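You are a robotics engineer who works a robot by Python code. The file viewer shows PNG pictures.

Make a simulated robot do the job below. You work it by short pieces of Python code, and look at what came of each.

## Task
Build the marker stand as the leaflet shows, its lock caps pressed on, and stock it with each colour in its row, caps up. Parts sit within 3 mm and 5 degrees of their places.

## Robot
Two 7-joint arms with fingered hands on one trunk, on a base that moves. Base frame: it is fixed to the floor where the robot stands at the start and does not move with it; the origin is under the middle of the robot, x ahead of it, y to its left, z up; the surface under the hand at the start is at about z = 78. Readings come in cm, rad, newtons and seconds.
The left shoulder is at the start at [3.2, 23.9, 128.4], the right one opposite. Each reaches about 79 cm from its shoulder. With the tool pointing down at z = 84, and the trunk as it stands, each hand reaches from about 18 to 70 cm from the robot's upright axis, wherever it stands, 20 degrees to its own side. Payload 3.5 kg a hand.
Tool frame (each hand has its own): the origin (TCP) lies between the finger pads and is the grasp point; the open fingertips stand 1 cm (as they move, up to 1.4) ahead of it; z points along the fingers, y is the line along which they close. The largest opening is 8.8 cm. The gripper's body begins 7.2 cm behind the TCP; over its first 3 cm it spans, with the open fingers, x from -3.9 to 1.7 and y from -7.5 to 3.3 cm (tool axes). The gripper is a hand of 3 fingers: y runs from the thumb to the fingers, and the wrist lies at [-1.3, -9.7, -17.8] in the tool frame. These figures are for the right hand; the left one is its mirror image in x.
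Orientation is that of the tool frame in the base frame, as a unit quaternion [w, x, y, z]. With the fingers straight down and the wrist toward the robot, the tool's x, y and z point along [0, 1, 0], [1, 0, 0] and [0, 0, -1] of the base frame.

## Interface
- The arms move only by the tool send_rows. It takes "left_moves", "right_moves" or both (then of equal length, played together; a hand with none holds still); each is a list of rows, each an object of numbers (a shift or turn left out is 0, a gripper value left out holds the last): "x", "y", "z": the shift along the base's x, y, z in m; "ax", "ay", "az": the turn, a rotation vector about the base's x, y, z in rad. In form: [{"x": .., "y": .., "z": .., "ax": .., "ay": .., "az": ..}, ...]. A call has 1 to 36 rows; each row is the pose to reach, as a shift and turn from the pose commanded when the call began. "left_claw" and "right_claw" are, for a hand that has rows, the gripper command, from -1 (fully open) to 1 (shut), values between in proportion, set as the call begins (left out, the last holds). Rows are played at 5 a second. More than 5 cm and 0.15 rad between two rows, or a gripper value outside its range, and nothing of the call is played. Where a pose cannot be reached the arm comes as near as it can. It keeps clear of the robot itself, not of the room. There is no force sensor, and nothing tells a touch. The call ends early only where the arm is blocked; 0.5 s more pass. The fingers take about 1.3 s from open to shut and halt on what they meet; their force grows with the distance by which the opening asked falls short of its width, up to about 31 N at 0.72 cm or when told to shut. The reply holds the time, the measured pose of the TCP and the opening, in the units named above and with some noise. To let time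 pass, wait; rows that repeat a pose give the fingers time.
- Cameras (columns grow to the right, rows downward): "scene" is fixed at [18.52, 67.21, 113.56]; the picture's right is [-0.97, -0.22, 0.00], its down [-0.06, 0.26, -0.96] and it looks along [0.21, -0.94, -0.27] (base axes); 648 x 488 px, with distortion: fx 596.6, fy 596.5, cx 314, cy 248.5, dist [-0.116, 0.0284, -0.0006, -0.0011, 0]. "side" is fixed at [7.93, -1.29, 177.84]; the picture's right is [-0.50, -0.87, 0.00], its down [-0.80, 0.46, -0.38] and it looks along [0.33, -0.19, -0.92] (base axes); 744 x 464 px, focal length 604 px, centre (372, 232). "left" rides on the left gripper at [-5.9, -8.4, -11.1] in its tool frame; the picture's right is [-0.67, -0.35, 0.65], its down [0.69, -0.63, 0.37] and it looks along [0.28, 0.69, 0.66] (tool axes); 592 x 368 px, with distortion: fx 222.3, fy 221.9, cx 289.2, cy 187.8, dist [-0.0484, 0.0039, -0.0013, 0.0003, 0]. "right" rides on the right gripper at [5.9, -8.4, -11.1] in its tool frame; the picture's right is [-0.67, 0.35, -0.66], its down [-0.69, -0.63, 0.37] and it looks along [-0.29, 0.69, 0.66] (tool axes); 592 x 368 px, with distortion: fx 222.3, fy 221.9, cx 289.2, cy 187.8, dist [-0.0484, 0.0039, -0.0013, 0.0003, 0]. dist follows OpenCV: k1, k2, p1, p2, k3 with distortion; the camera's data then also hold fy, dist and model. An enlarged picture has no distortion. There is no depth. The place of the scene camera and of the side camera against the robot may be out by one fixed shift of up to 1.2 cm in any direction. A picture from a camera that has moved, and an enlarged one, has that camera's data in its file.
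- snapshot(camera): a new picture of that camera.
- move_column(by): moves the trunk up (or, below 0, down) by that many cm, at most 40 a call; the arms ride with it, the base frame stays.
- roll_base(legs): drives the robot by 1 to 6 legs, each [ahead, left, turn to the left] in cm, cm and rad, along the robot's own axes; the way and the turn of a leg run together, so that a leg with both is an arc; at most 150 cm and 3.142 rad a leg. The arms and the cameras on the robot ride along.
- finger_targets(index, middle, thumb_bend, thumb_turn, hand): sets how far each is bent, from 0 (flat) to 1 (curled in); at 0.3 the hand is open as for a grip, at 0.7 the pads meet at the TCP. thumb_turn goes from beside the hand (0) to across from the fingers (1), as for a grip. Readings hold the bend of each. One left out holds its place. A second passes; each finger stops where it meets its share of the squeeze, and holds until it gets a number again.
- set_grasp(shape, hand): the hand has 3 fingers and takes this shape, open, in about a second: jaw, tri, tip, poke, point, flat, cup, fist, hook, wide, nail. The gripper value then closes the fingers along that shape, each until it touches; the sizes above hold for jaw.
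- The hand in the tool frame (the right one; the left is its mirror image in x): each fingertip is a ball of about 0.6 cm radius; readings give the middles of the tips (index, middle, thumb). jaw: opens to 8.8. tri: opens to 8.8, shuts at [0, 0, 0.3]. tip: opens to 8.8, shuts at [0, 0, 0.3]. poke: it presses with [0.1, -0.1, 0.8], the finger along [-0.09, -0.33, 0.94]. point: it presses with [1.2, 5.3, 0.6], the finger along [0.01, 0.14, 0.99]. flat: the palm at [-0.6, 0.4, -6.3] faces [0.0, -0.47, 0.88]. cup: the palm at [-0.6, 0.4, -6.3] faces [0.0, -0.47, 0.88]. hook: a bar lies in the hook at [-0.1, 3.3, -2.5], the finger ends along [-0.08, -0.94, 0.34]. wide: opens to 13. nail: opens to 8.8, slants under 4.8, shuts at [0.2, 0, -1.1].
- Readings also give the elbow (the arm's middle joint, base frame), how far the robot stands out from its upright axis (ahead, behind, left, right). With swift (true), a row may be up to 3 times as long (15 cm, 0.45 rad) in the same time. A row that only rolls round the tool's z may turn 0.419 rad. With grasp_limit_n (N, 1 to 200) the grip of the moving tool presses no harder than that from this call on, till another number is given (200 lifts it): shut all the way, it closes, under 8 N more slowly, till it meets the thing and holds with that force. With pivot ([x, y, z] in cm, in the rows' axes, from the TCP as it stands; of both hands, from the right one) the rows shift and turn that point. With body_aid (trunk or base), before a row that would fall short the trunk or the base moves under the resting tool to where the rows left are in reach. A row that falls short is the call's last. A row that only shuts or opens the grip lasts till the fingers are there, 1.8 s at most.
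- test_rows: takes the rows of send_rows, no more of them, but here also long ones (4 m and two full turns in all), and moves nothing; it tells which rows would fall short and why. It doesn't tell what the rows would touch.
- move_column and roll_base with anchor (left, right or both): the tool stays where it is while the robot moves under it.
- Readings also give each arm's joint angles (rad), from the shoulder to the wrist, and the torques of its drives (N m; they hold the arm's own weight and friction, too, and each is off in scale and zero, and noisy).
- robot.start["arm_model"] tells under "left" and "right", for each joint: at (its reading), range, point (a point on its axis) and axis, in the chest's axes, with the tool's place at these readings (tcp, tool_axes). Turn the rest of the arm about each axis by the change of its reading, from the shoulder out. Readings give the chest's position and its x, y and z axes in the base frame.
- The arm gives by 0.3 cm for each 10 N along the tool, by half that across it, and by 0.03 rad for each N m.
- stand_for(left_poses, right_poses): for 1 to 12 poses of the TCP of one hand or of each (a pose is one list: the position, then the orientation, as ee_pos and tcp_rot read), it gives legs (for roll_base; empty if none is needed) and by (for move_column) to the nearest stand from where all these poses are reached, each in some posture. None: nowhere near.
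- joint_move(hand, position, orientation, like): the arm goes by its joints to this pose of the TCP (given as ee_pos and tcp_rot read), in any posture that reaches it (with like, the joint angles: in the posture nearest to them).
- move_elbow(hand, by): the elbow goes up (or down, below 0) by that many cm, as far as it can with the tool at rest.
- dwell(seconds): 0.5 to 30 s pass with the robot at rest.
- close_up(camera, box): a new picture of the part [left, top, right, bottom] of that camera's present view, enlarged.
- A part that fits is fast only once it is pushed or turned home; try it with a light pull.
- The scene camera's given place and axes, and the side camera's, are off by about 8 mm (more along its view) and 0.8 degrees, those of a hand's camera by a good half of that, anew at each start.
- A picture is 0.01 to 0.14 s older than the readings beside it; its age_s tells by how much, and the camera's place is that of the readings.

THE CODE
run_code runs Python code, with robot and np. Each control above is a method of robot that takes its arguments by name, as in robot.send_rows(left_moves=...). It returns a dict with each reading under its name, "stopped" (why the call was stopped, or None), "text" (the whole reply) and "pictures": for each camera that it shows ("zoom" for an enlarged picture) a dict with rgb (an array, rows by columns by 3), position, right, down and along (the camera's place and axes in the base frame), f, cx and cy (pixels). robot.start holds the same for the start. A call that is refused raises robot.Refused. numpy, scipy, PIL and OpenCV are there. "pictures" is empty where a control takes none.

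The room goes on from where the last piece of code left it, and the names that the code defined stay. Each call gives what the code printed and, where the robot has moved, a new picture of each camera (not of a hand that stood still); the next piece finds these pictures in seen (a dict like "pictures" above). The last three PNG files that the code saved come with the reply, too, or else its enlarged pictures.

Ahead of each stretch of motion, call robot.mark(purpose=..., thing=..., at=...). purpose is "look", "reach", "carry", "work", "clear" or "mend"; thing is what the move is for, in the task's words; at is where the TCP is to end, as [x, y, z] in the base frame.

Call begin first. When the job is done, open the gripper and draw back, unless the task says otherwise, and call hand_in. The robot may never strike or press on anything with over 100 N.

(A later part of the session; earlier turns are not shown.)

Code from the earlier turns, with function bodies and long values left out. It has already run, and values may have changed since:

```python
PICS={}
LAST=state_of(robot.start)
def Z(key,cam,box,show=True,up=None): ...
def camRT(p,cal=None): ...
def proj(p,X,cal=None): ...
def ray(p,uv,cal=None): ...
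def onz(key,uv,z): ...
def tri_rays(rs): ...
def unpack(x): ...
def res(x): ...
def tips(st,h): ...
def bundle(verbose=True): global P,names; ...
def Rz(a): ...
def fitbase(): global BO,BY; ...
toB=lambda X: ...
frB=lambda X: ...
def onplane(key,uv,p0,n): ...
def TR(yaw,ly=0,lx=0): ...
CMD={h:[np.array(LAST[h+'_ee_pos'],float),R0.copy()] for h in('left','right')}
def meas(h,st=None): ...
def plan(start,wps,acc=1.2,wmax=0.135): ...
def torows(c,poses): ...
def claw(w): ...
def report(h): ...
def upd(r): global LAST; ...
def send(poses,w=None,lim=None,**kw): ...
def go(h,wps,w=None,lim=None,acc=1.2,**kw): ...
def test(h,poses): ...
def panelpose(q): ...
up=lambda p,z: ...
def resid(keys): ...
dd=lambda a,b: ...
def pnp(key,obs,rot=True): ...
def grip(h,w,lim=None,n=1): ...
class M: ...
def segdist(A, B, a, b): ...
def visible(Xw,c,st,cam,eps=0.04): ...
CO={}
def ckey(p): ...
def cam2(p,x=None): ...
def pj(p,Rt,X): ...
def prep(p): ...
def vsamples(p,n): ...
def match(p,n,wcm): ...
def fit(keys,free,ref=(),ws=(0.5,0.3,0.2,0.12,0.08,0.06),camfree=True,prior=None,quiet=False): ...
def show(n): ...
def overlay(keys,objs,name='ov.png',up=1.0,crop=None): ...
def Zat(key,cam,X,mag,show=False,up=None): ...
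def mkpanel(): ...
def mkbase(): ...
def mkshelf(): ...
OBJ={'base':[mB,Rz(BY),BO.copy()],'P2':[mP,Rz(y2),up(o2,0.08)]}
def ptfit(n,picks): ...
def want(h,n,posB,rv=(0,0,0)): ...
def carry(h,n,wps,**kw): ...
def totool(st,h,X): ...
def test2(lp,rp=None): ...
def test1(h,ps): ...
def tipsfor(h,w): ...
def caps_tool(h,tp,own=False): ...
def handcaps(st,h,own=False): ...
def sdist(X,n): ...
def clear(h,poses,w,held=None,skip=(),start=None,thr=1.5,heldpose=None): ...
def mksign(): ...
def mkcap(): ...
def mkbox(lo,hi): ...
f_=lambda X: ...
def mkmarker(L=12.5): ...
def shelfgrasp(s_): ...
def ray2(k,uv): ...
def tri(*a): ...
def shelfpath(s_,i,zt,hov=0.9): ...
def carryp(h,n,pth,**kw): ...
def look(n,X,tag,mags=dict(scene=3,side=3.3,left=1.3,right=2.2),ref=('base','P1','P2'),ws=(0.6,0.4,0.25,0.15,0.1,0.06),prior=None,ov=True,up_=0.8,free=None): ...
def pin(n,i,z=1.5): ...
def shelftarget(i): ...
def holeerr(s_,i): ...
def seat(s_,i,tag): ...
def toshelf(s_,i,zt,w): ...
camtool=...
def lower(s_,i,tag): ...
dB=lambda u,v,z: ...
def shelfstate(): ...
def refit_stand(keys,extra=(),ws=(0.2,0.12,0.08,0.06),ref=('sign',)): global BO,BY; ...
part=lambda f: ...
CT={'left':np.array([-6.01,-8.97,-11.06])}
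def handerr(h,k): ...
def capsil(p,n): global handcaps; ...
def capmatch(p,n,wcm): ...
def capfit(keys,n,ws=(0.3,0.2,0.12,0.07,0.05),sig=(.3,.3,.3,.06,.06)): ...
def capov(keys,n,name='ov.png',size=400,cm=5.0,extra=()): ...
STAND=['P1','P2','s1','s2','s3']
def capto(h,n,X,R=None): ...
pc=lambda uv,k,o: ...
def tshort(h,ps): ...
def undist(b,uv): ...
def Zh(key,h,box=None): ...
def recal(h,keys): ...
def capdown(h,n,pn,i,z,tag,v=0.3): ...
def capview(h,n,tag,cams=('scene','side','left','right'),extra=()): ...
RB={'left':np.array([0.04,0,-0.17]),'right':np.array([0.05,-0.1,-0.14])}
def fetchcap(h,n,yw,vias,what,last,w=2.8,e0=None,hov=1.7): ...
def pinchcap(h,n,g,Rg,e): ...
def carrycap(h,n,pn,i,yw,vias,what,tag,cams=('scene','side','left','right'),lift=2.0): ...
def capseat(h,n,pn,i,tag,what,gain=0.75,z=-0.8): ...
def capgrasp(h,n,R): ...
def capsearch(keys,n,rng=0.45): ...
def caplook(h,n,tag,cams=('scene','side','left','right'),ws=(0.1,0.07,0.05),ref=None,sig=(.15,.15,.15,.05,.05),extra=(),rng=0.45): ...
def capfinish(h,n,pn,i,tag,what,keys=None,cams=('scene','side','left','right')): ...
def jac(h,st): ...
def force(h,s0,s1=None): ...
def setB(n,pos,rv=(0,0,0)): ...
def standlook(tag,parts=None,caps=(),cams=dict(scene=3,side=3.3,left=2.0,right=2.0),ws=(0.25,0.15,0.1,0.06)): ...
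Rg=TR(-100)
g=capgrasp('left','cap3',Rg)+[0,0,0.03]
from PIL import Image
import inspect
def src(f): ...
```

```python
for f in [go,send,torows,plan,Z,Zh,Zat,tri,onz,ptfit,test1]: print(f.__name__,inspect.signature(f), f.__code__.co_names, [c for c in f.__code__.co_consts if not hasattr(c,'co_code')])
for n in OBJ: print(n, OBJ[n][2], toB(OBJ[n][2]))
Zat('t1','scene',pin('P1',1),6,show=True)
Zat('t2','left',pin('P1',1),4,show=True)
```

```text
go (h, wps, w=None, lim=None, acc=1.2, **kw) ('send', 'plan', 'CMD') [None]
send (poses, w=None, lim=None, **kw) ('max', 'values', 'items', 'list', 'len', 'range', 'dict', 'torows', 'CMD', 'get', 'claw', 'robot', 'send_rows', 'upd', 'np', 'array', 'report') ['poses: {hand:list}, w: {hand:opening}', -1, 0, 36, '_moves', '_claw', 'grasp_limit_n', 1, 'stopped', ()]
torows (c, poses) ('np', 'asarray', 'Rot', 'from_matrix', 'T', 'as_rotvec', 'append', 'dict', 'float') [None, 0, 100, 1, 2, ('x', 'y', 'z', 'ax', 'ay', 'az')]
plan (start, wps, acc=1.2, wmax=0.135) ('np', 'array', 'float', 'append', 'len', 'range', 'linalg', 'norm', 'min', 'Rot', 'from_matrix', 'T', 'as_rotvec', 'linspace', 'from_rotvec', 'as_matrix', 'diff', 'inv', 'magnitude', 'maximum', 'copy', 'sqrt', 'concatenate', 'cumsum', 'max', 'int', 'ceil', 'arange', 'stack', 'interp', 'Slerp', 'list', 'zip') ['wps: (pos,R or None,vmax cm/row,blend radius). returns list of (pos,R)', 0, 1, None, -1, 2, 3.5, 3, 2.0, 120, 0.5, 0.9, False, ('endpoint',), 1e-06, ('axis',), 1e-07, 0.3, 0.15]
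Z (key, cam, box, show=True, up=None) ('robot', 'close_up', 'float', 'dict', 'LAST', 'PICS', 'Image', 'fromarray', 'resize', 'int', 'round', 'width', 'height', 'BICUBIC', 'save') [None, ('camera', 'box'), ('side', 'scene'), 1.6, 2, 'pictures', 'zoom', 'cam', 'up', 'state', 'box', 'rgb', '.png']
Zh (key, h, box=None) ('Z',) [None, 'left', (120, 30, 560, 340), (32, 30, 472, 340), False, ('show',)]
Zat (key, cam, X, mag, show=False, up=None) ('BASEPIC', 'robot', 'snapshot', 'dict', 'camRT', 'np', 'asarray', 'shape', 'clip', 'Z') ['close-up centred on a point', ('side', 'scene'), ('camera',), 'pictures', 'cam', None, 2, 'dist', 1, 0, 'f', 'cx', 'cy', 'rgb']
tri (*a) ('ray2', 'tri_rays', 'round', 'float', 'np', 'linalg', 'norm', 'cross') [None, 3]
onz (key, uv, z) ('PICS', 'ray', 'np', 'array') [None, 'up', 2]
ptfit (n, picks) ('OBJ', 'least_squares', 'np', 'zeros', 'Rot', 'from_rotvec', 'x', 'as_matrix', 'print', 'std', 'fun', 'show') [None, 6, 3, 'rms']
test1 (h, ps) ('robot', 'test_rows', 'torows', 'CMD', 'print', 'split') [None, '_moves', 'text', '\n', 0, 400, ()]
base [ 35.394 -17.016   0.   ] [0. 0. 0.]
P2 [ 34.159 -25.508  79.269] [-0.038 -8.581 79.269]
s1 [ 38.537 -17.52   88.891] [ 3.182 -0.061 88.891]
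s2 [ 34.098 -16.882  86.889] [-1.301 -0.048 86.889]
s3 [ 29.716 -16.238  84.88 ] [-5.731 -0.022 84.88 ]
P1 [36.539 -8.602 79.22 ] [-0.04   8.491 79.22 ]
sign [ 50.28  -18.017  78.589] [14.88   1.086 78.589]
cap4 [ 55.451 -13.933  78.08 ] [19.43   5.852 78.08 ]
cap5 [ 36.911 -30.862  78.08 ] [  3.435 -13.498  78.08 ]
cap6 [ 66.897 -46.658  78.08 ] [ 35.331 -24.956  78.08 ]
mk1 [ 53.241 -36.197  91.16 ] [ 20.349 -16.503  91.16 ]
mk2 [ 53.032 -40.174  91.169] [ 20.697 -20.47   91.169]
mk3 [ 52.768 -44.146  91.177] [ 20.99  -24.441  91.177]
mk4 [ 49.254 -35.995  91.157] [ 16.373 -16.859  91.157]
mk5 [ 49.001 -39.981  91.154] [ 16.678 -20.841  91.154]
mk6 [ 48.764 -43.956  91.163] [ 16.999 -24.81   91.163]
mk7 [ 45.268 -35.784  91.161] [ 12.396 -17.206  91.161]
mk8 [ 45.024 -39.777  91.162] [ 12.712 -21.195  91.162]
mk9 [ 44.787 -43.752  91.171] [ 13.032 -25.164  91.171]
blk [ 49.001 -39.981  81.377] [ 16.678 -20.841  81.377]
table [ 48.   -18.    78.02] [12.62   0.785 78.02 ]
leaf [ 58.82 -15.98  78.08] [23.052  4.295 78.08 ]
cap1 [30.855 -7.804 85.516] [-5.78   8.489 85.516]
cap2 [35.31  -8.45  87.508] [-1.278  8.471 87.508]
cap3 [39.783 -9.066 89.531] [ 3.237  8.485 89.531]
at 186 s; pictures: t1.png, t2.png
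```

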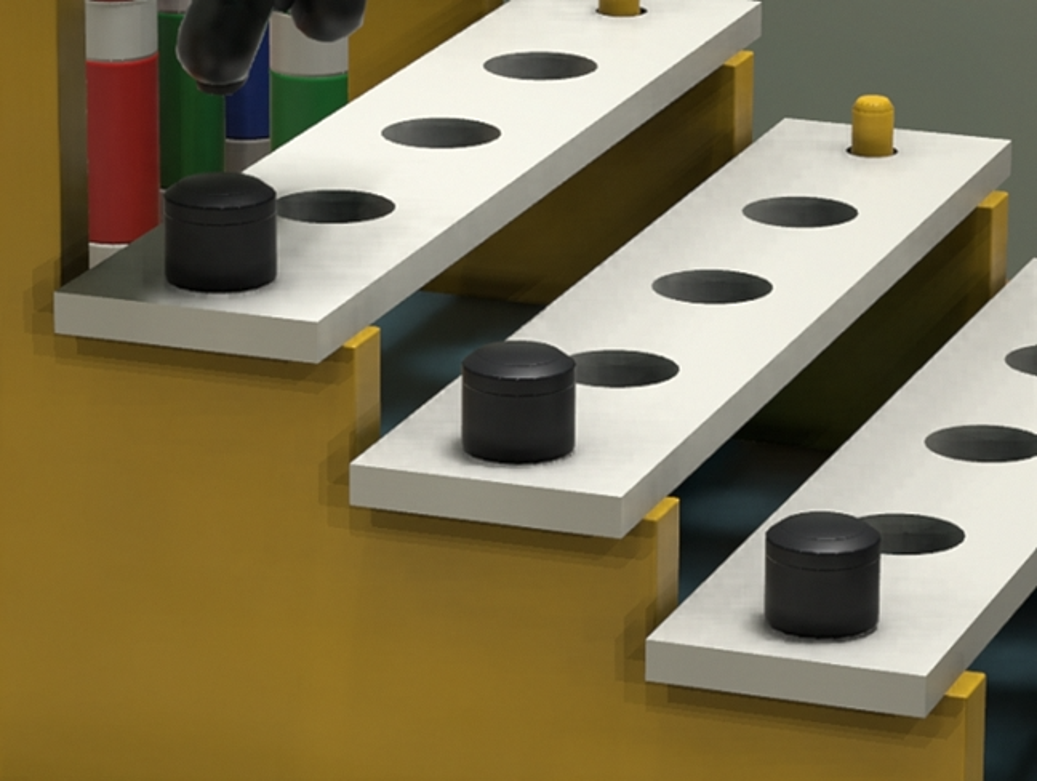

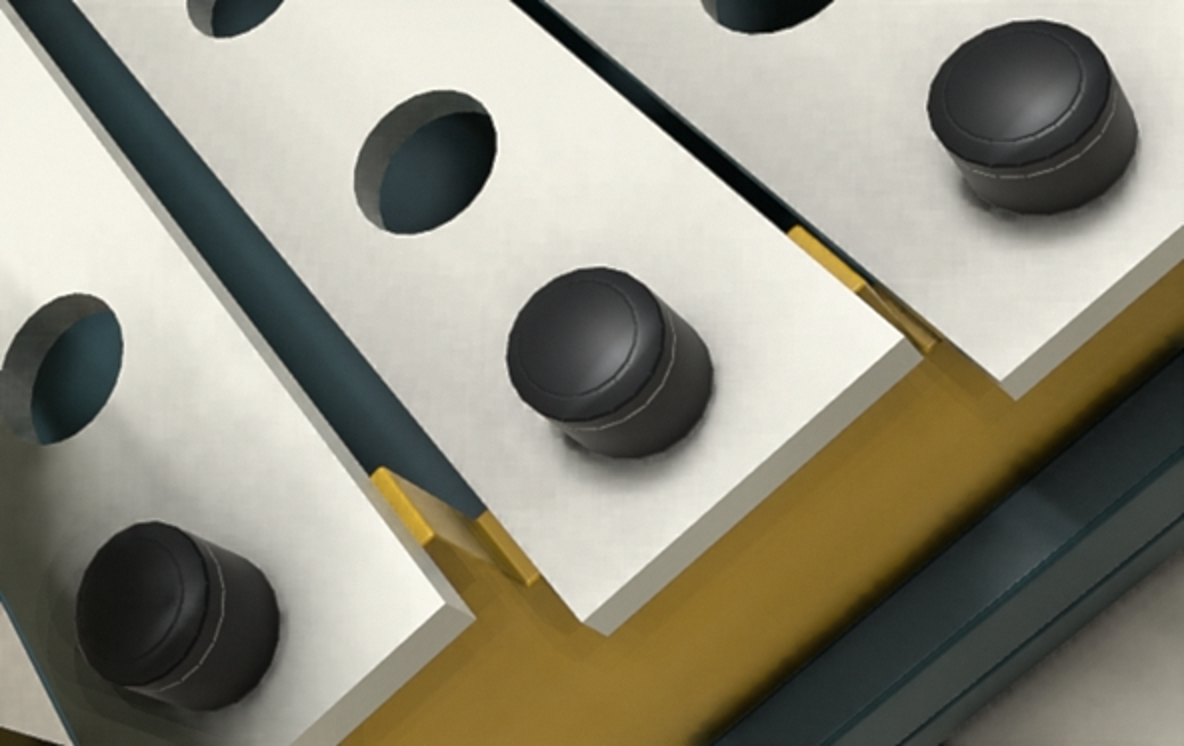

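```python
h='left'
c=CMD[h][0].copy()
robot.mark(purpose='mend',thing='left thumb caught on the index finger',at=[float(x) for x in up(c,3)])
go(h,[(up(c,3),None,2.0)])
r=robot.finger_targets(index=0.05,middle=0.3,thumb_bend=0.3,hand='left');upd(r)
print(r['text'][:900])
Zat('t2','left',up(c,5),1.5,show=True)
```

```text
left t 186.8 pos [39.69 -8.95 95.6 ] err [-0.338 -0.     0.079] rot err [ 0.134  0.218 -0.098] w 1.66 tips [[0.14, 4.18, 0.11], [1.04, 2.22, 0.35], [-0.14, 3.72, -3.23]] elbow [39.72, 28.92, 112.97] chest [4.65, -0.22, 106.93]
time: 188.2
left_ee_pos: [39.67, -8.95, 95.58]
left_tcp_rot: [-0.001, 0.996, -0.088, -0.002]
left_grip_width: 5.87
left_shape: fingers
left_bend: [0.06, 0.3, 0.32, 0.94]
left_fingertips: [[-0.92, 7.55, -1.55], [0.91, 5.02, 0.34], [-0.54, 0.47, 0.13]]
left_joint angles: [1.873, 0.693, -1.257, 1.871, 2.157, -1.112, 0.101]
left_joint torques: [11.96, 4.27, 6.18, -0.92, 0.14, 0.27, -0.1]
left_elbow: [39.72, 28.92, 112.97]
right_ee_pos: [36.57, -36.84, 99.34]
right_tcp_rot: [0.087, 0.045, 0.995, -0.003]
right_grip_width: 3.47
right_shape: jaw
right_bend: [0.55, 0.55, 0.54, 1.0]
right_fingertips: [[0.57, 2.31, 0.25], [-0.97, 2.32, 0.29], [0.0, -2.39, 0.18]]
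right_joint angles: [0.056, 1.398, 0.717, 2.056, 2.768, -1.97, -0.307]
right_joint torques: [4.09, 10.75, 6.11, -0.08, 0.16, 0.37, -0.06]
right_elbow: [10.15, -54.01, 102.37]
trunk travel left (down, up): [-15.4, 30.0]
robot x, y, heading:
at 188 s; pictures: scene, left, side, t2.png
```

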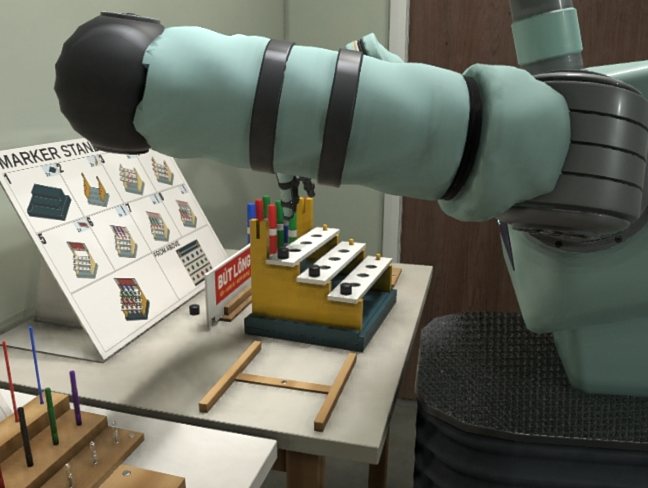

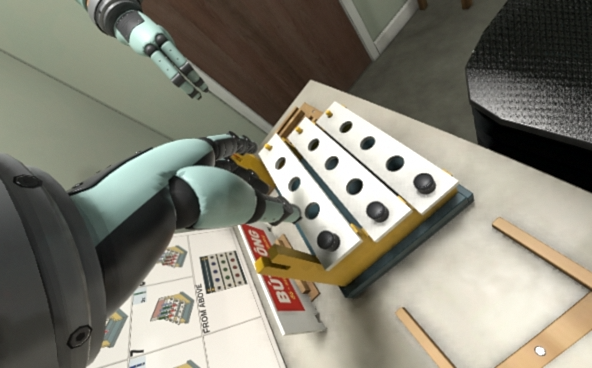

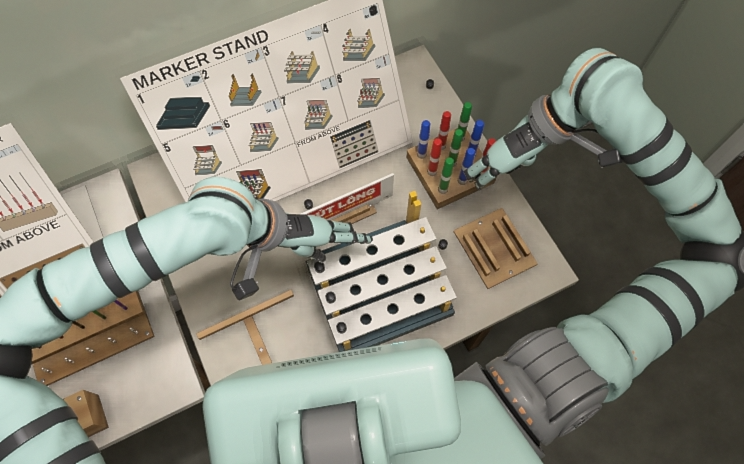

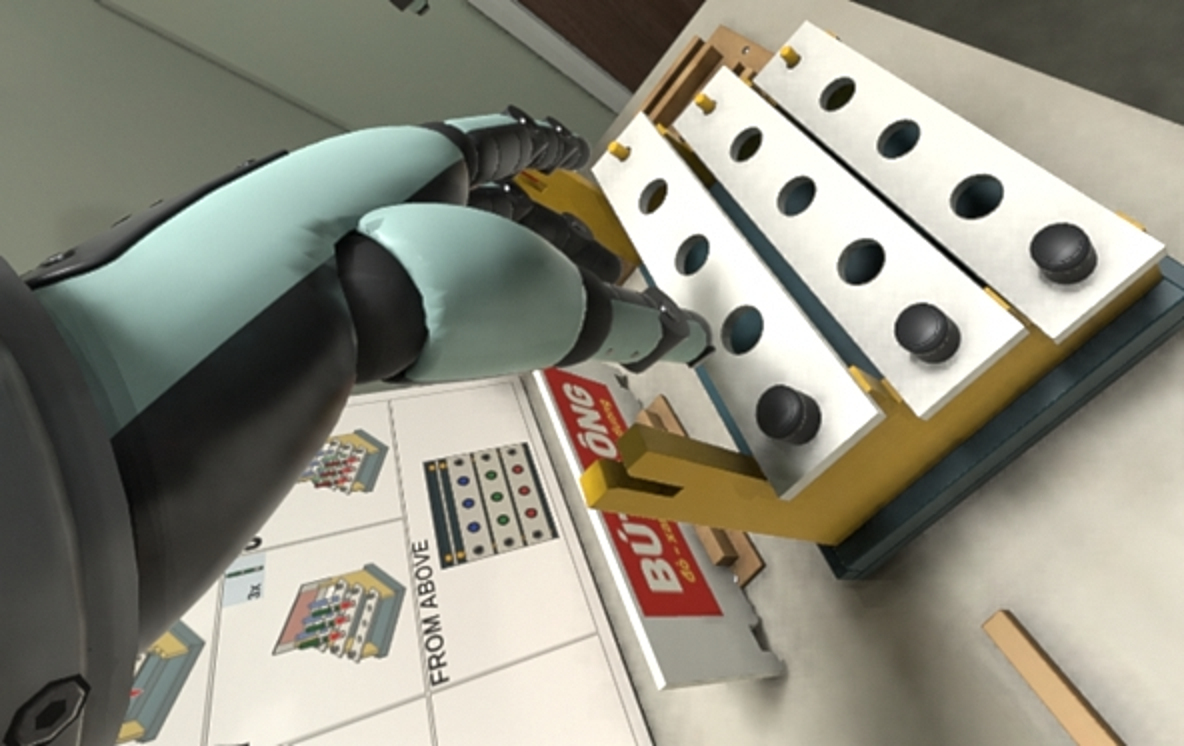

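```python
print(g,Rg)
robot.mark(purpose='reach',thing='lock cap on the top shelf, left (light pull to try it)',at=[float(x) for x in g])
go(h,[(up(c,0.5),None,0.6)],w=3.0)
print(LAST['left_shape'],LAST['left_bend'])
Zat('t2','left',up(c,0),1.5,show=True)
```

```text
[39.758 -8.98  90.691] [[ 0.985 -0.174  0.   ]
 [-0.174 -0.985  0.   ]
 [ 0.     0.    -1.   ]]
left t 189.8 pos [39.67 -8.94 93.04] err [-0.358  0.01   0.019] rot err [ 0.134  0.218 -0.098] w 3.12 tips [[-0.55, 2.08, 0.36], [0.92, 2.11, 0.32], [0.0, -2.27, 0.25]] elbow [39.87, 29.1, 111.25] chest [4.65, -0.22, 106.94]
jaw [0.57, 0.56, 0.55, 1.0]
at 190 s; pictures: scene, left, side, t2.png
```

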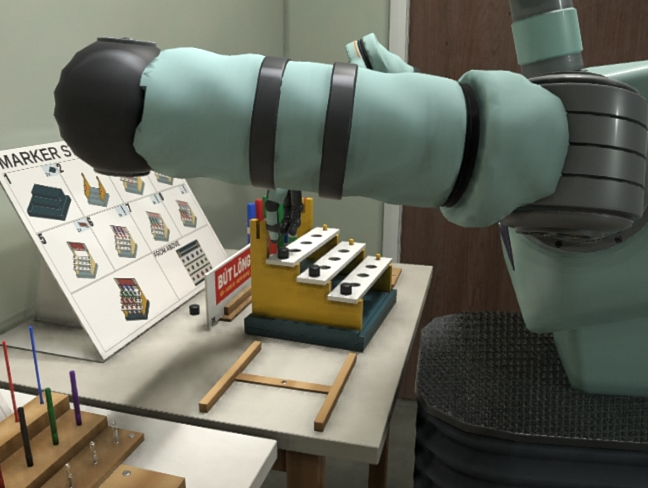

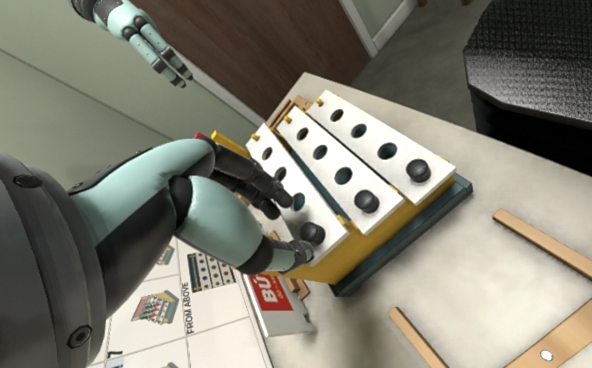

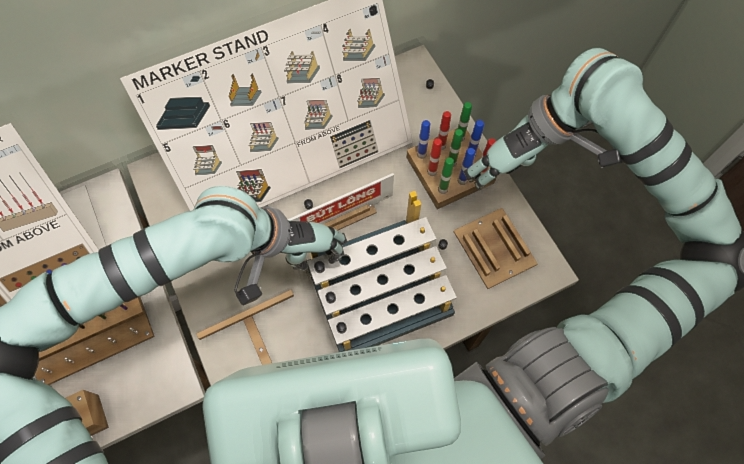

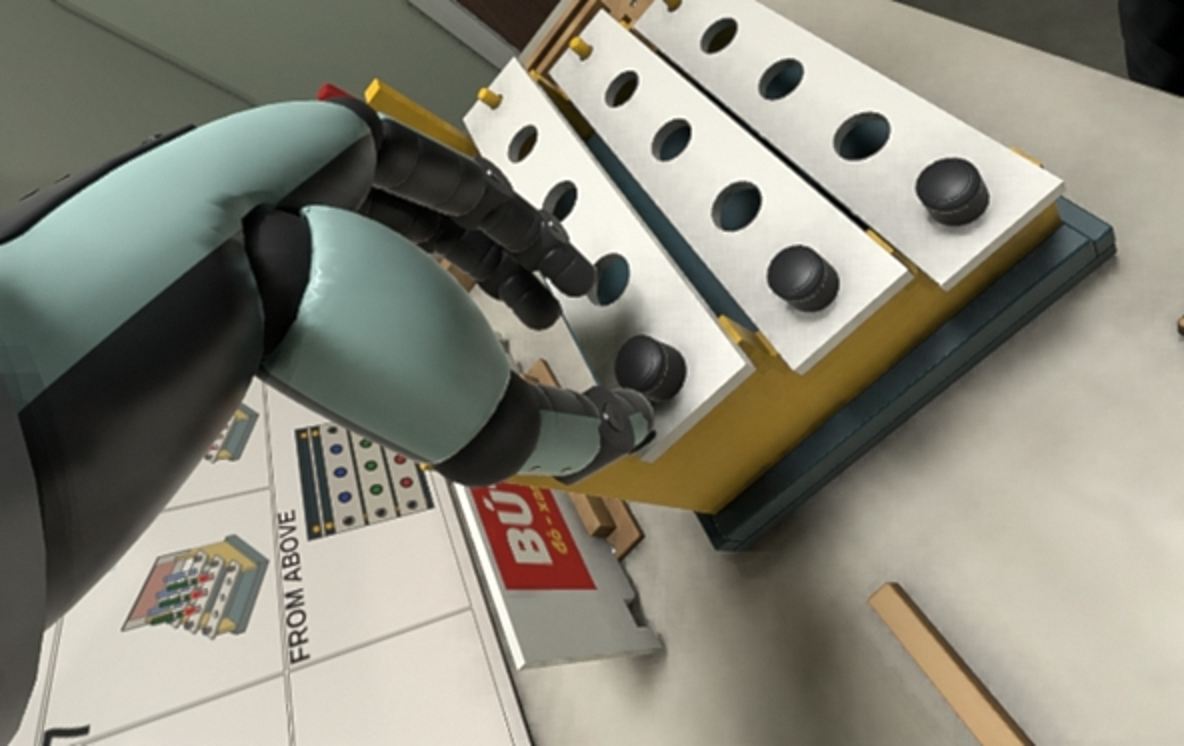

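```python
Zh('Hf',h);fit(['Hf'],[],STAND+['base'],ws=(0.4,0.2,0.12,0.08,0.06));e=handerr(h,'Hf')
assert np.linalg.norm(e)<0.6
clear(h,[(g,Rg)],3.0,skip=['cap3'])
pinchcap(h,'cap3',g,Rg,e)
s0=LAST
Zat('p0','scene',pin('P1',2),6)
c1=CMD[h][0].copy()
robot.mark(purpose='work',thing='lock cap on the top shelf, left (light pull to try it)',at=[float(x) for x in up(c1,0.35)])
go(h,[(up(c1,0.35),None,0.15)])
print(force(h,s0))
Zat('p1','scene',pin('P1',2),6)
Zat('p2','left',pin('P1',2),3.5,show=True)
a=np.concatenate([PICS['p0']['rgb'][100:400,150:500],PICS['p1']['rgb'][100:400,150:500]],1)
Image.fromarray(a).resize((1400,600),Image.BICUBIC).save('a.png')
```

```text
inliers []
 cam left [ 0.165 -0.128 -0.188] [0.066 0.105 0.011]
hand error [-0.168 -0.088 -0.021] reading error [-0.358  0.01   0.019]
rows 1 clearances {('hand', 'P1'): (1.13, 0, 'seg0'), ('hand', 's1'): (0.31, 0, 'seg5')}
left t 190.9 pos [39.78 -8.94 90.78] err [-0.145 -0.048  0.068] rot err [ 0.134  0.218 -0.098] w 3.11 tips [[-0.55, 2.08, 0.36], [0.92, 2.11, 0.32], [0.0, -2.27, 0.25]] elbow [40.5, 29.25, 109.81] chest [4.66, -0.21, 106.93]
left t 192.5 pos [39.77 -8.95 90.8 ] err [-0.155 -0.058  0.088] rot err [ 0.134  0.218 -0.098] w 1.38 tips [[-0.46, 1.11, 0.34], [0.86, 1.1, 0.18], [-0.01, -1.19, 0.25]] elbow [40.31, 29.22, 109.82] chest [4.65, -0.22, 106.94]
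left t 193.5 pos [39.69 -8.91 91.17] err [-0.235 -0.018  0.108] rot err [ 0.134  0.218 -0.098] w 1.09 tips [[-0.54, 1.09, 0.4], [0.91, 1.09, 0.29], [-0.01, -1.19, 0.25]] elbow [40.12, 29.23, 110.0] chest [4.66, -0.23, 106.93]
[-0.429  0.351 -0.728]
at 194 s; pictures: scene, left, side, p2.png, a.png
```

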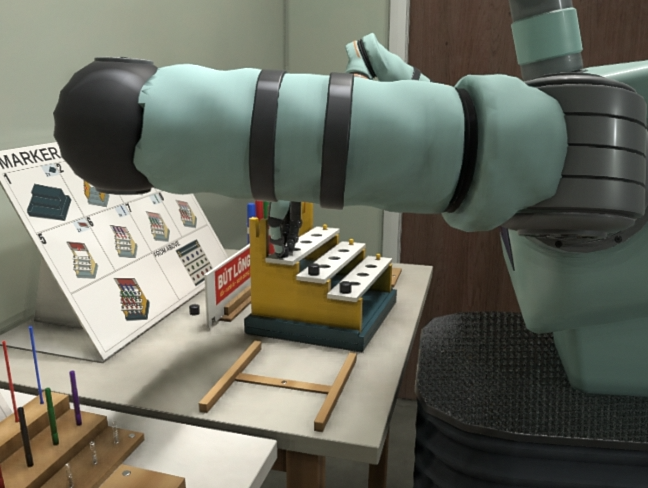

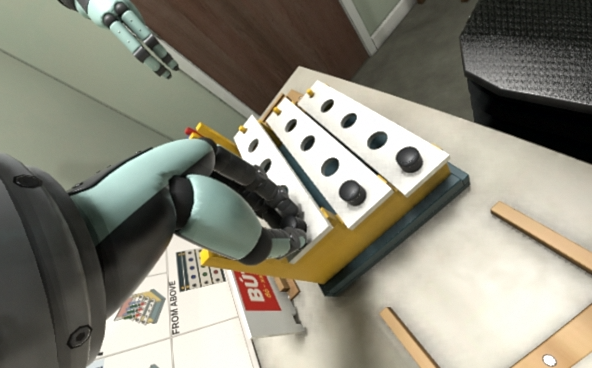

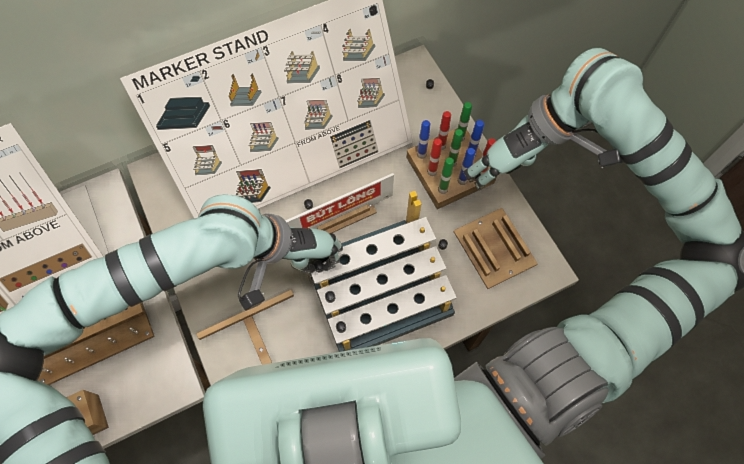

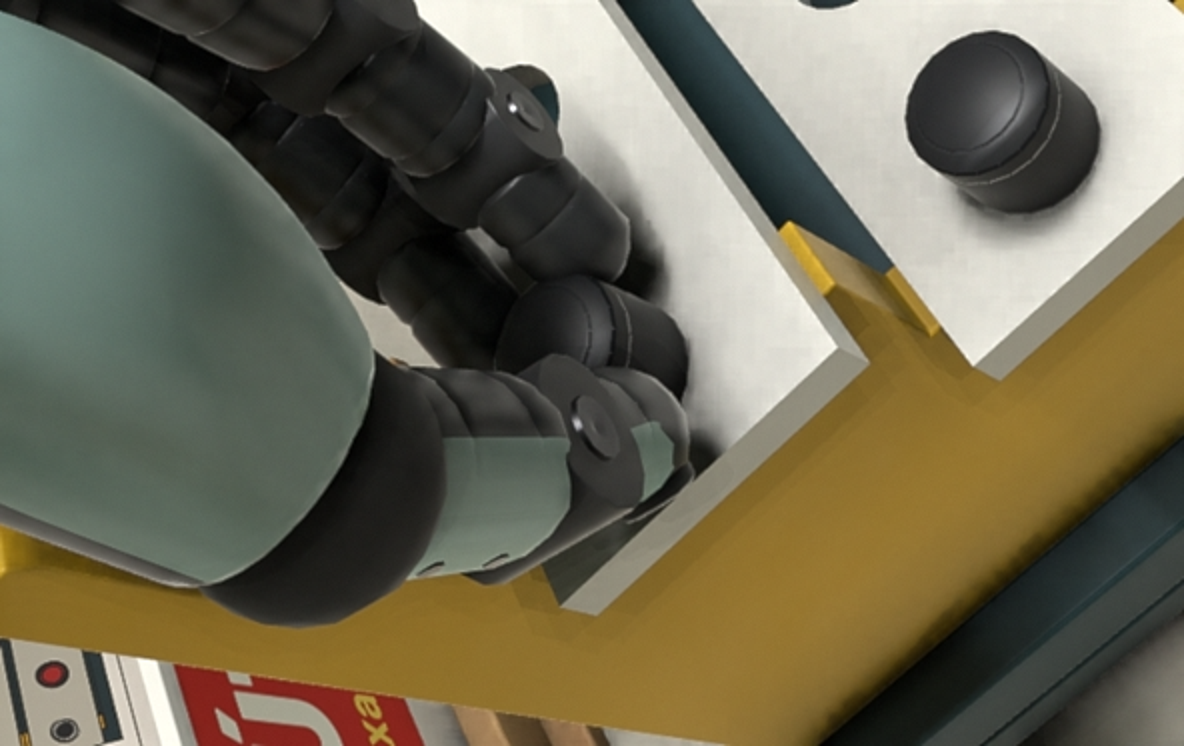

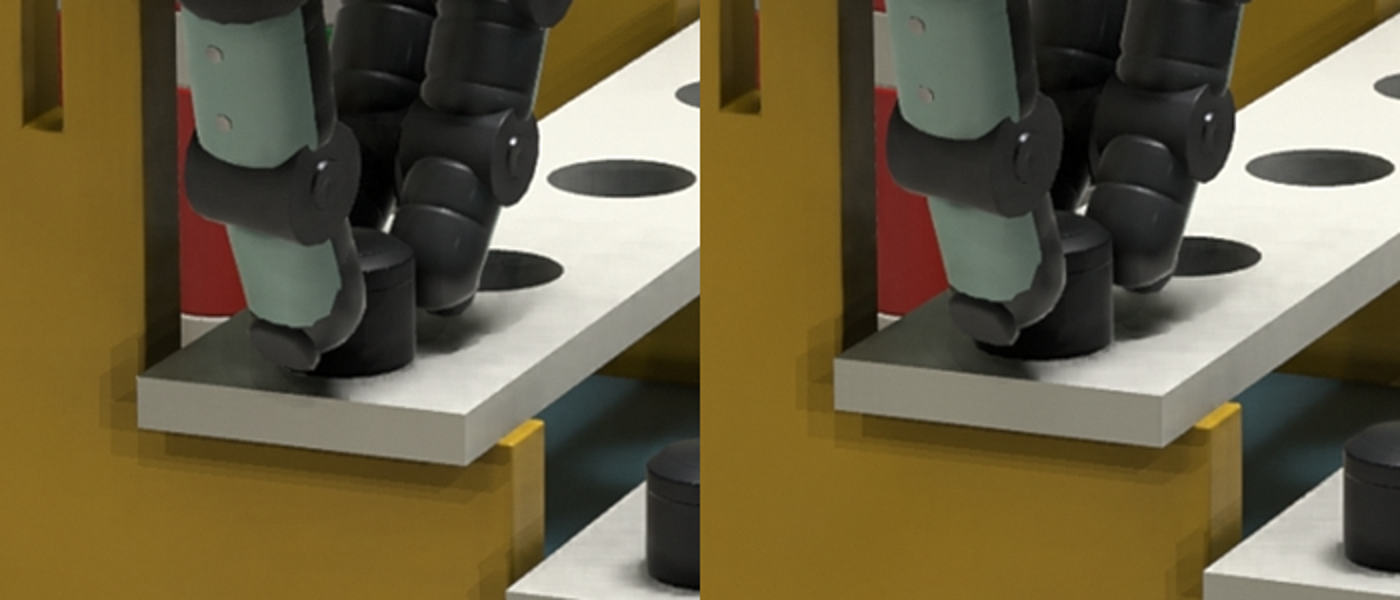

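```python
Zat('q1','scene',frB([0,9,80]),4)
c2=CMD[h][0].copy()
go(h,[(up(c1,-0.1),None,0.15)])
Zat('q2','scene',frB([0,9,80]),4)
a=np.concatenate([PICS['q1']['rgb'],PICS['q2']['rgb']],1)
Image.fromarray(a).save('a.png')
d=np.abs(PICS['q1']['rgb'].astype(int)-PICS['q2']['rgb']).max(2)
Image.fromarray(np.clip(d*4,0,255).astype(np.uint8)).save('b.png')
```

```text
left t 194.6 pos [39.64 -8.96 90.84] err [-0.285 -0.068  0.228] rot err [ 0.134  0.218 -0.098] w 1.05 tips [[-0.47, 0.96, 0.28], [0.91, 1.0, 0.14], [-0.01, -1.29, 0.35]] elbow [40.32, 29.16, 109.98] chest [4.63, -0.22, 106.94]
at 195 s; pictures: scene, left, side, a.png, b.png
```

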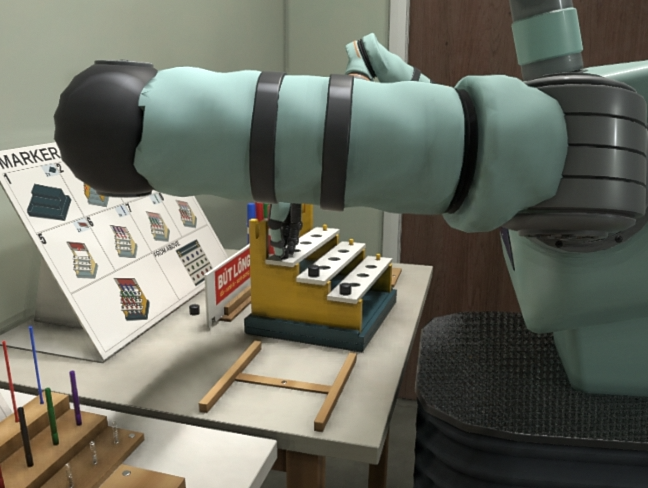

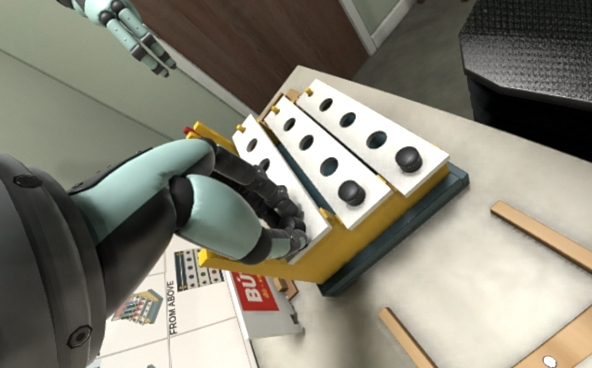

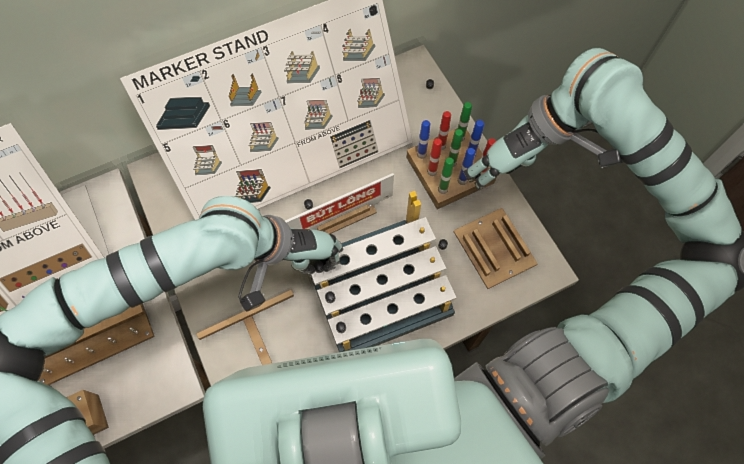

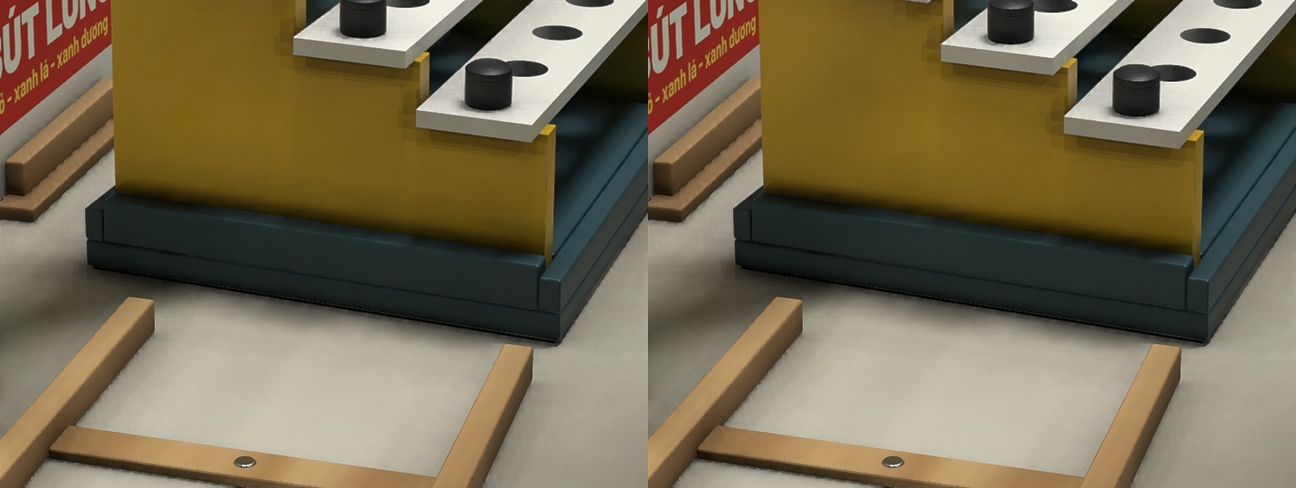

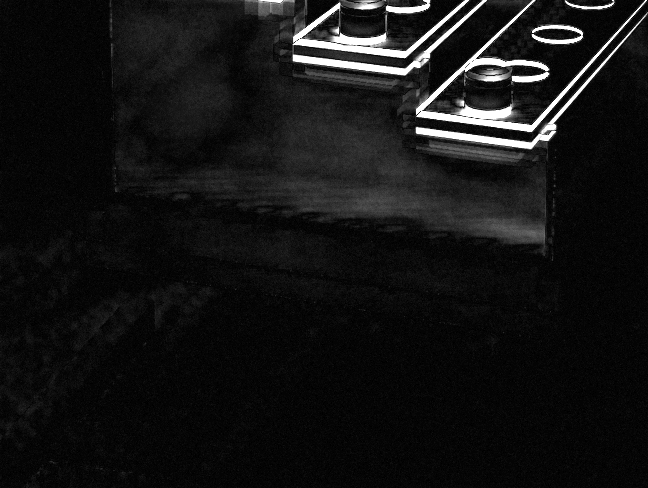

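```python
c=CMD[h][0].copy();Rc=CMD[h][1]
LW=(np.array([37.,3,103]),TR(-95))
rel=[(up(c,0.02),Rc),(up(c,0.05),Rc)]
pth=plan(rel[-1],[(up(c,6),None,2.0,3.0),(LW[0],LW[1],3.5)])
clear(h,pth[1:],2.8,start=pth[0],skip=['cap3'])
robot.mark(purpose='clear',thing='lock cap on the top shelf, left',at=[float(x) for x in LW[0]])
send({h:rel},{h:2.8});send({h:pth})
ks=standlook('sl');overlay(ks[:2],STAND,'ov1.png',up=0.9);overlay(ks[2:],STAND,'ov2.png',up=0.9)
```

```text
rows 8 clearances {('hand', 'P1'): (1.18, 1, 'seg5')}
left t 196.2 pos [39.74 -8.79 90.81] err [-0.185  0.102  0.148] rot err [ 0.134  0.218 -0.098] w 2.71 tips [[-0.47, 1.97, 0.36], [1.08, 2.07, 0.31], [0.05, -2.08, 0.3]] elbow [40.32, 29.16, 109.98] chest [4.65, -0.22, 106.94]
left t 198.4 pos [ 36.76   3.12 103.11] err [-0.24  0.12  0.11] rot err [-0.124 -0.224 -0.273] w 2.77 tips [[-0.47, 1.97, 0.36], [1.08, 2.07, 0.31], [0.05, -2.08, 0.3]] elbow [33.69, 40.9, 117.5] chest [4.54, -0.08, 106.88]
inliers [('slscene', 'P1', 263, 0.93), ('slscene', 'P2', 259, 0.98), ('slscene', 's1', 425, 0.98), ('slscene', 's2', 424, 0.99), ('slscene', 's3', 427, 0.99), ('slside', 'P1', 233, 0.9), ('slside', 'P2', 236, 0.9), ('slside', 's1', 441, 0.92), ('slside', 's2', 442, 0.94), ('slside', 's3', 440, 0.94), ('slleft', 'P1', 211, 0.91), ('slleft', 'P2', 263, 0.91), ('slleft', 's1', 379, 0.94), ('slleft', 's2', 442, 0.88), ('slleft', 's3', 442, 0.99), ('slright', 'P1', 225, 0.85), ('slright', 'P2', 235, 0.88), ('slright', 's1', 435, 0.84), ('slright', 's2', 436, 1.0), ('slright', 's3', 436, 1.0)]
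 cam left [ 0.197  0.053 -0.025] [ 0.14   0.103 -0.063]
 cam right [ 0.198  0.077 -0.054] [-0.104  0.061  0.074]
P1 in stand frame [ 0.024  8.534 79.223] rotvec deg [-0.043  0.078  0.111]
P2 in stand frame [-0.027 -8.572 79.265] rotvec deg [-0.203  0.014  0.052]
s1 in stand frame [ 3.224 -0.007 88.891] rotvec deg [-0.196 -0.6   -0.072]
s2 in stand frame [-1.267 -0.009 86.888] rotvec deg [-0.217 -0.659 -0.072]
s3 in stand frame [-5.706 -0.004 84.877] rotvec deg [-0.201 -0.783 -0.191]
at 198 s; pictures: scene, left, side, ov1.png, ov2.png
```

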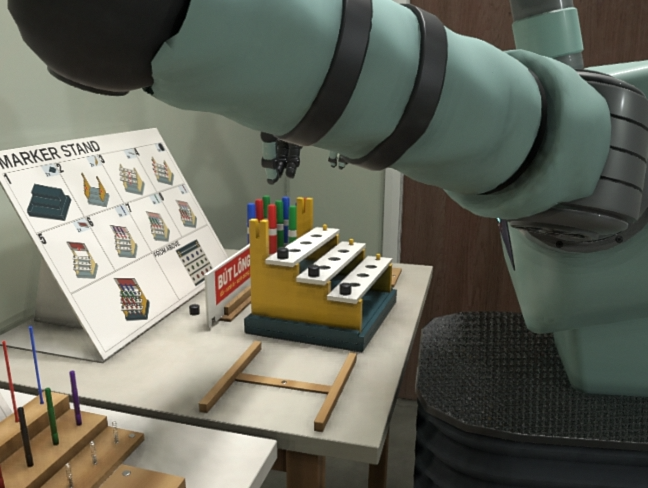

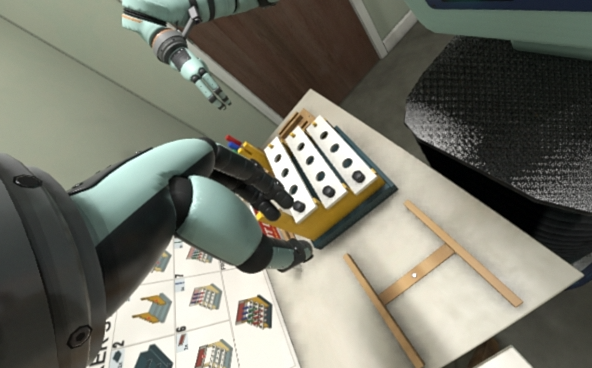

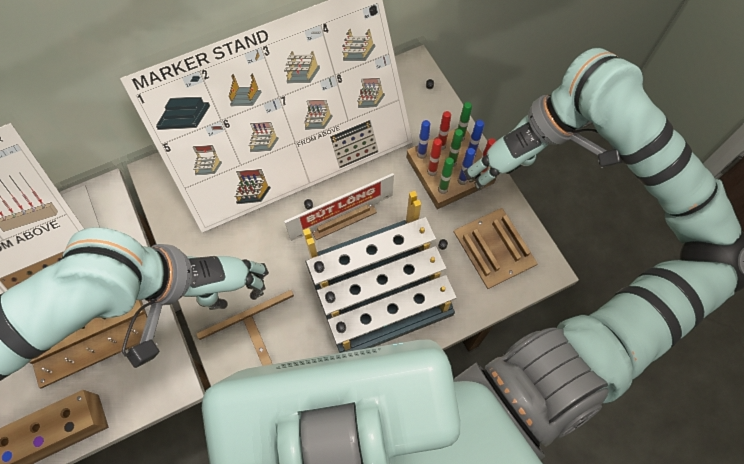

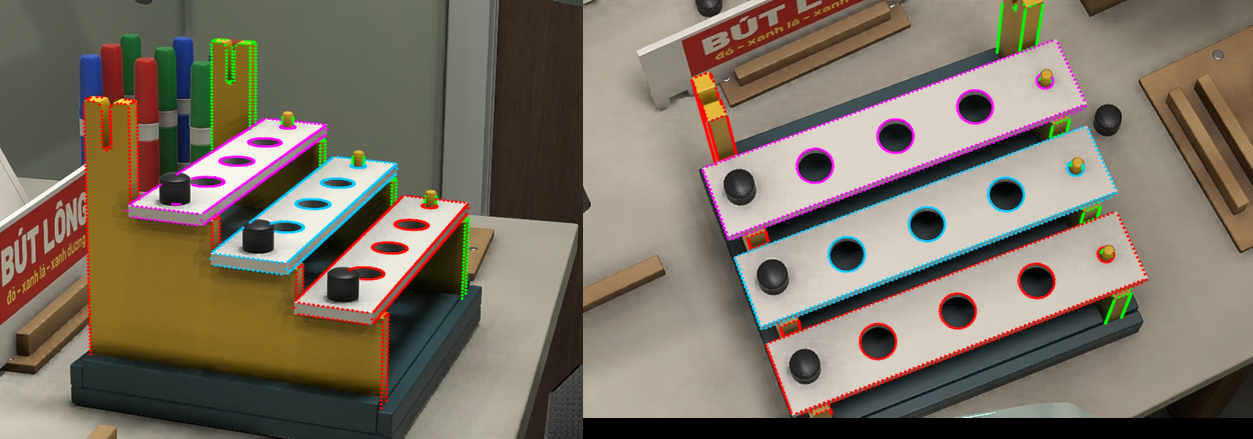

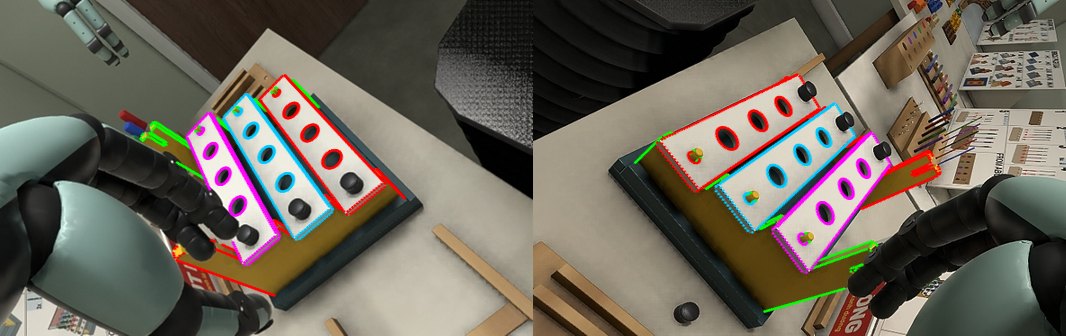

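```python
seenk=set()
for k,p in PICS.items():
    if p['cam']=='right' and ckey(p) in CO and ckey(p) not in seenk:
        seenk.add(ckey(p));st=p['state'];pp,RR=meas('right',st);R_,t_=cam2(p)
        print(k,st['time'],pp,'CO',CO[ckey(p)][:3],'cam in measured tool',(t_-pp)@RR, st['chest position'][2])
h='right'
for n,yws in (('cap5',(0,15,30,45,60)),('cap6',(-15,0,15)),('cap4',(82,))):
    for yw in yws:
        R=TR(yw);g=capgrasp(h,n,R);print(n,yw,end=' ')
        clear(h,[(g,R)],2.8,start=(up(g,12),R),skip=['table',n]);tshort(h,[(up(g,12),R),(up(g,6),R),(g,R)])
Zat('c5','right',OBJ['cap5'][2],2.0,show=True)
```

```text
a18right 57.4 [ 36.43 -36.82  99.36] CO [ 0.078 -0.049 -0.044] cam in measured tool [  5.831  -8.908 -10.761] 128.0
R25 72.7 [ 36.43 -36.88  99.36] CO [ 0.07  -0.077 -0.031] cam in measured tool [  5.841  -8.866 -10.776] 127.97
a27right 79.6 [ 36.44 -36.88  99.35] CO [ 0.049 -0.063 -0.101] cam in measured tool [  5.873  -8.855 -10.72 ] 127.95
a28right 80.8 [ 36.43 -36.9   99.34] CO [ 0.056 -0.061 -0.076] cam in measured tool [  5.863  -8.852 -10.744] 127.96
a29right 81.7 [ 36.44 -36.89  99.35] CO [ 0.041 -0.055 -0.082] cam in measured tool [  5.879  -8.847 -10.741] 127.93
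a39rightw 123.6 [ 36.56 -36.83  99.36] CO [ 0.075 -0.044 -0.049] cam in measured tool [  5.949  -8.893 -10.756] 107.42
a40rightw 124.9 [ 36.57 -36.82  99.35] CO [ 0.089 -0.074 -0.03 ] cam in measured tool [  5.928  -8.922 -10.782] 107.42
R42w 130.8 [ 36.56 -36.82  99.35] CO [ 0.047 -0.068 -0.057] cam in measured tool [  5.974  -8.92  -10.762] 107.13
a43rightw 137.2 [ 36.56 -36.82  99.36] CO [ 0.07  -0.058 -0.062] cam in measured tool [  5.953  -8.907 -10.754] 107.48
a46rightw 152.0 [ 36.56 -36.82  99.36] CO [ 0.068 -0.062 -0.068] cam in measured tool [  5.967  -8.902 -10.75 ] 106.95
a47srightw 154.1 [ 36.57 -36.83  99.35] CO [ 0.073 -0.094 -0.06 ] cam in measured tool [  5.946  -8.943 -10.755] 106.95
R53w 169.1 [ 36.44 -36.73  99.41] CO [ 0.09  -0.11   0.083] cam in measured tool [  5.821  -9.028 -10.807] 107.09
a56right 177.2 [ 36.58 -36.84  99.35] CO [ 0.225  0.063 -0.044] cam in measured tool [  6.013  -8.892 -10.803] 107.2
slright 198.4 [ 36.57 -36.84  99.34] CO [ 0.198  0.077 -0.054] cam in measured tool [  6.043  -8.881 -10.798] 106.88
cap5 0 rows 1 clearances {('hand', 's1'): (1.45, 0, 'seg4')}
(row 1: joint 4 at its end (1 is at the shoulder); short by 1.9 cm and 0.279 rad; another posture of the arm reaches the last pose; )
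cap5 15 rows 1 clearances {('hand', 's1'): (0.97, 0, 'seg4'), ('hand', 'base'): (1.18, 0, 'seg2')}
every row is in reac
cap5 30 rows 1 clearances {('hand', 'P2'): (1.19, 0, 'seg4'), ('hand', 's1'): (0.57, 0, 'seg3'), ('hand', 'base'): (0.71, 0, 'seg3')}
every row is in reac
cap5 45 rows 1 clearances {('hand', 'P2'): (0.81, 0, 'seg4'), ('hand', 's1'): (0.22, 0, 'seg3'), ('hand', 'base'): (0.37, 0, 'seg3')}
every row is in reac
cap5 60 rows 1 clearances {('hand', 'P2'): (0.36, 0, 'seg9'), ('hand', 's1'): (0.05, 0, 'seg3'), ('hand', 'base'): (0.18, 0, 'seg8')}
every row is in reac
cap6 -15 rows 1 clearances {}
every row is in reac
cap6 0 rows 1 clearances {}
every row is in reac
cap6 15 rows 1 clearances {('hand', 'mk3'): (1.29, 0, 'seg16')}
every row is in reac
cap4 82 rows 1 clearances {}
every row is in reac
at 198 s; pictures: scene, side, c5.png
```

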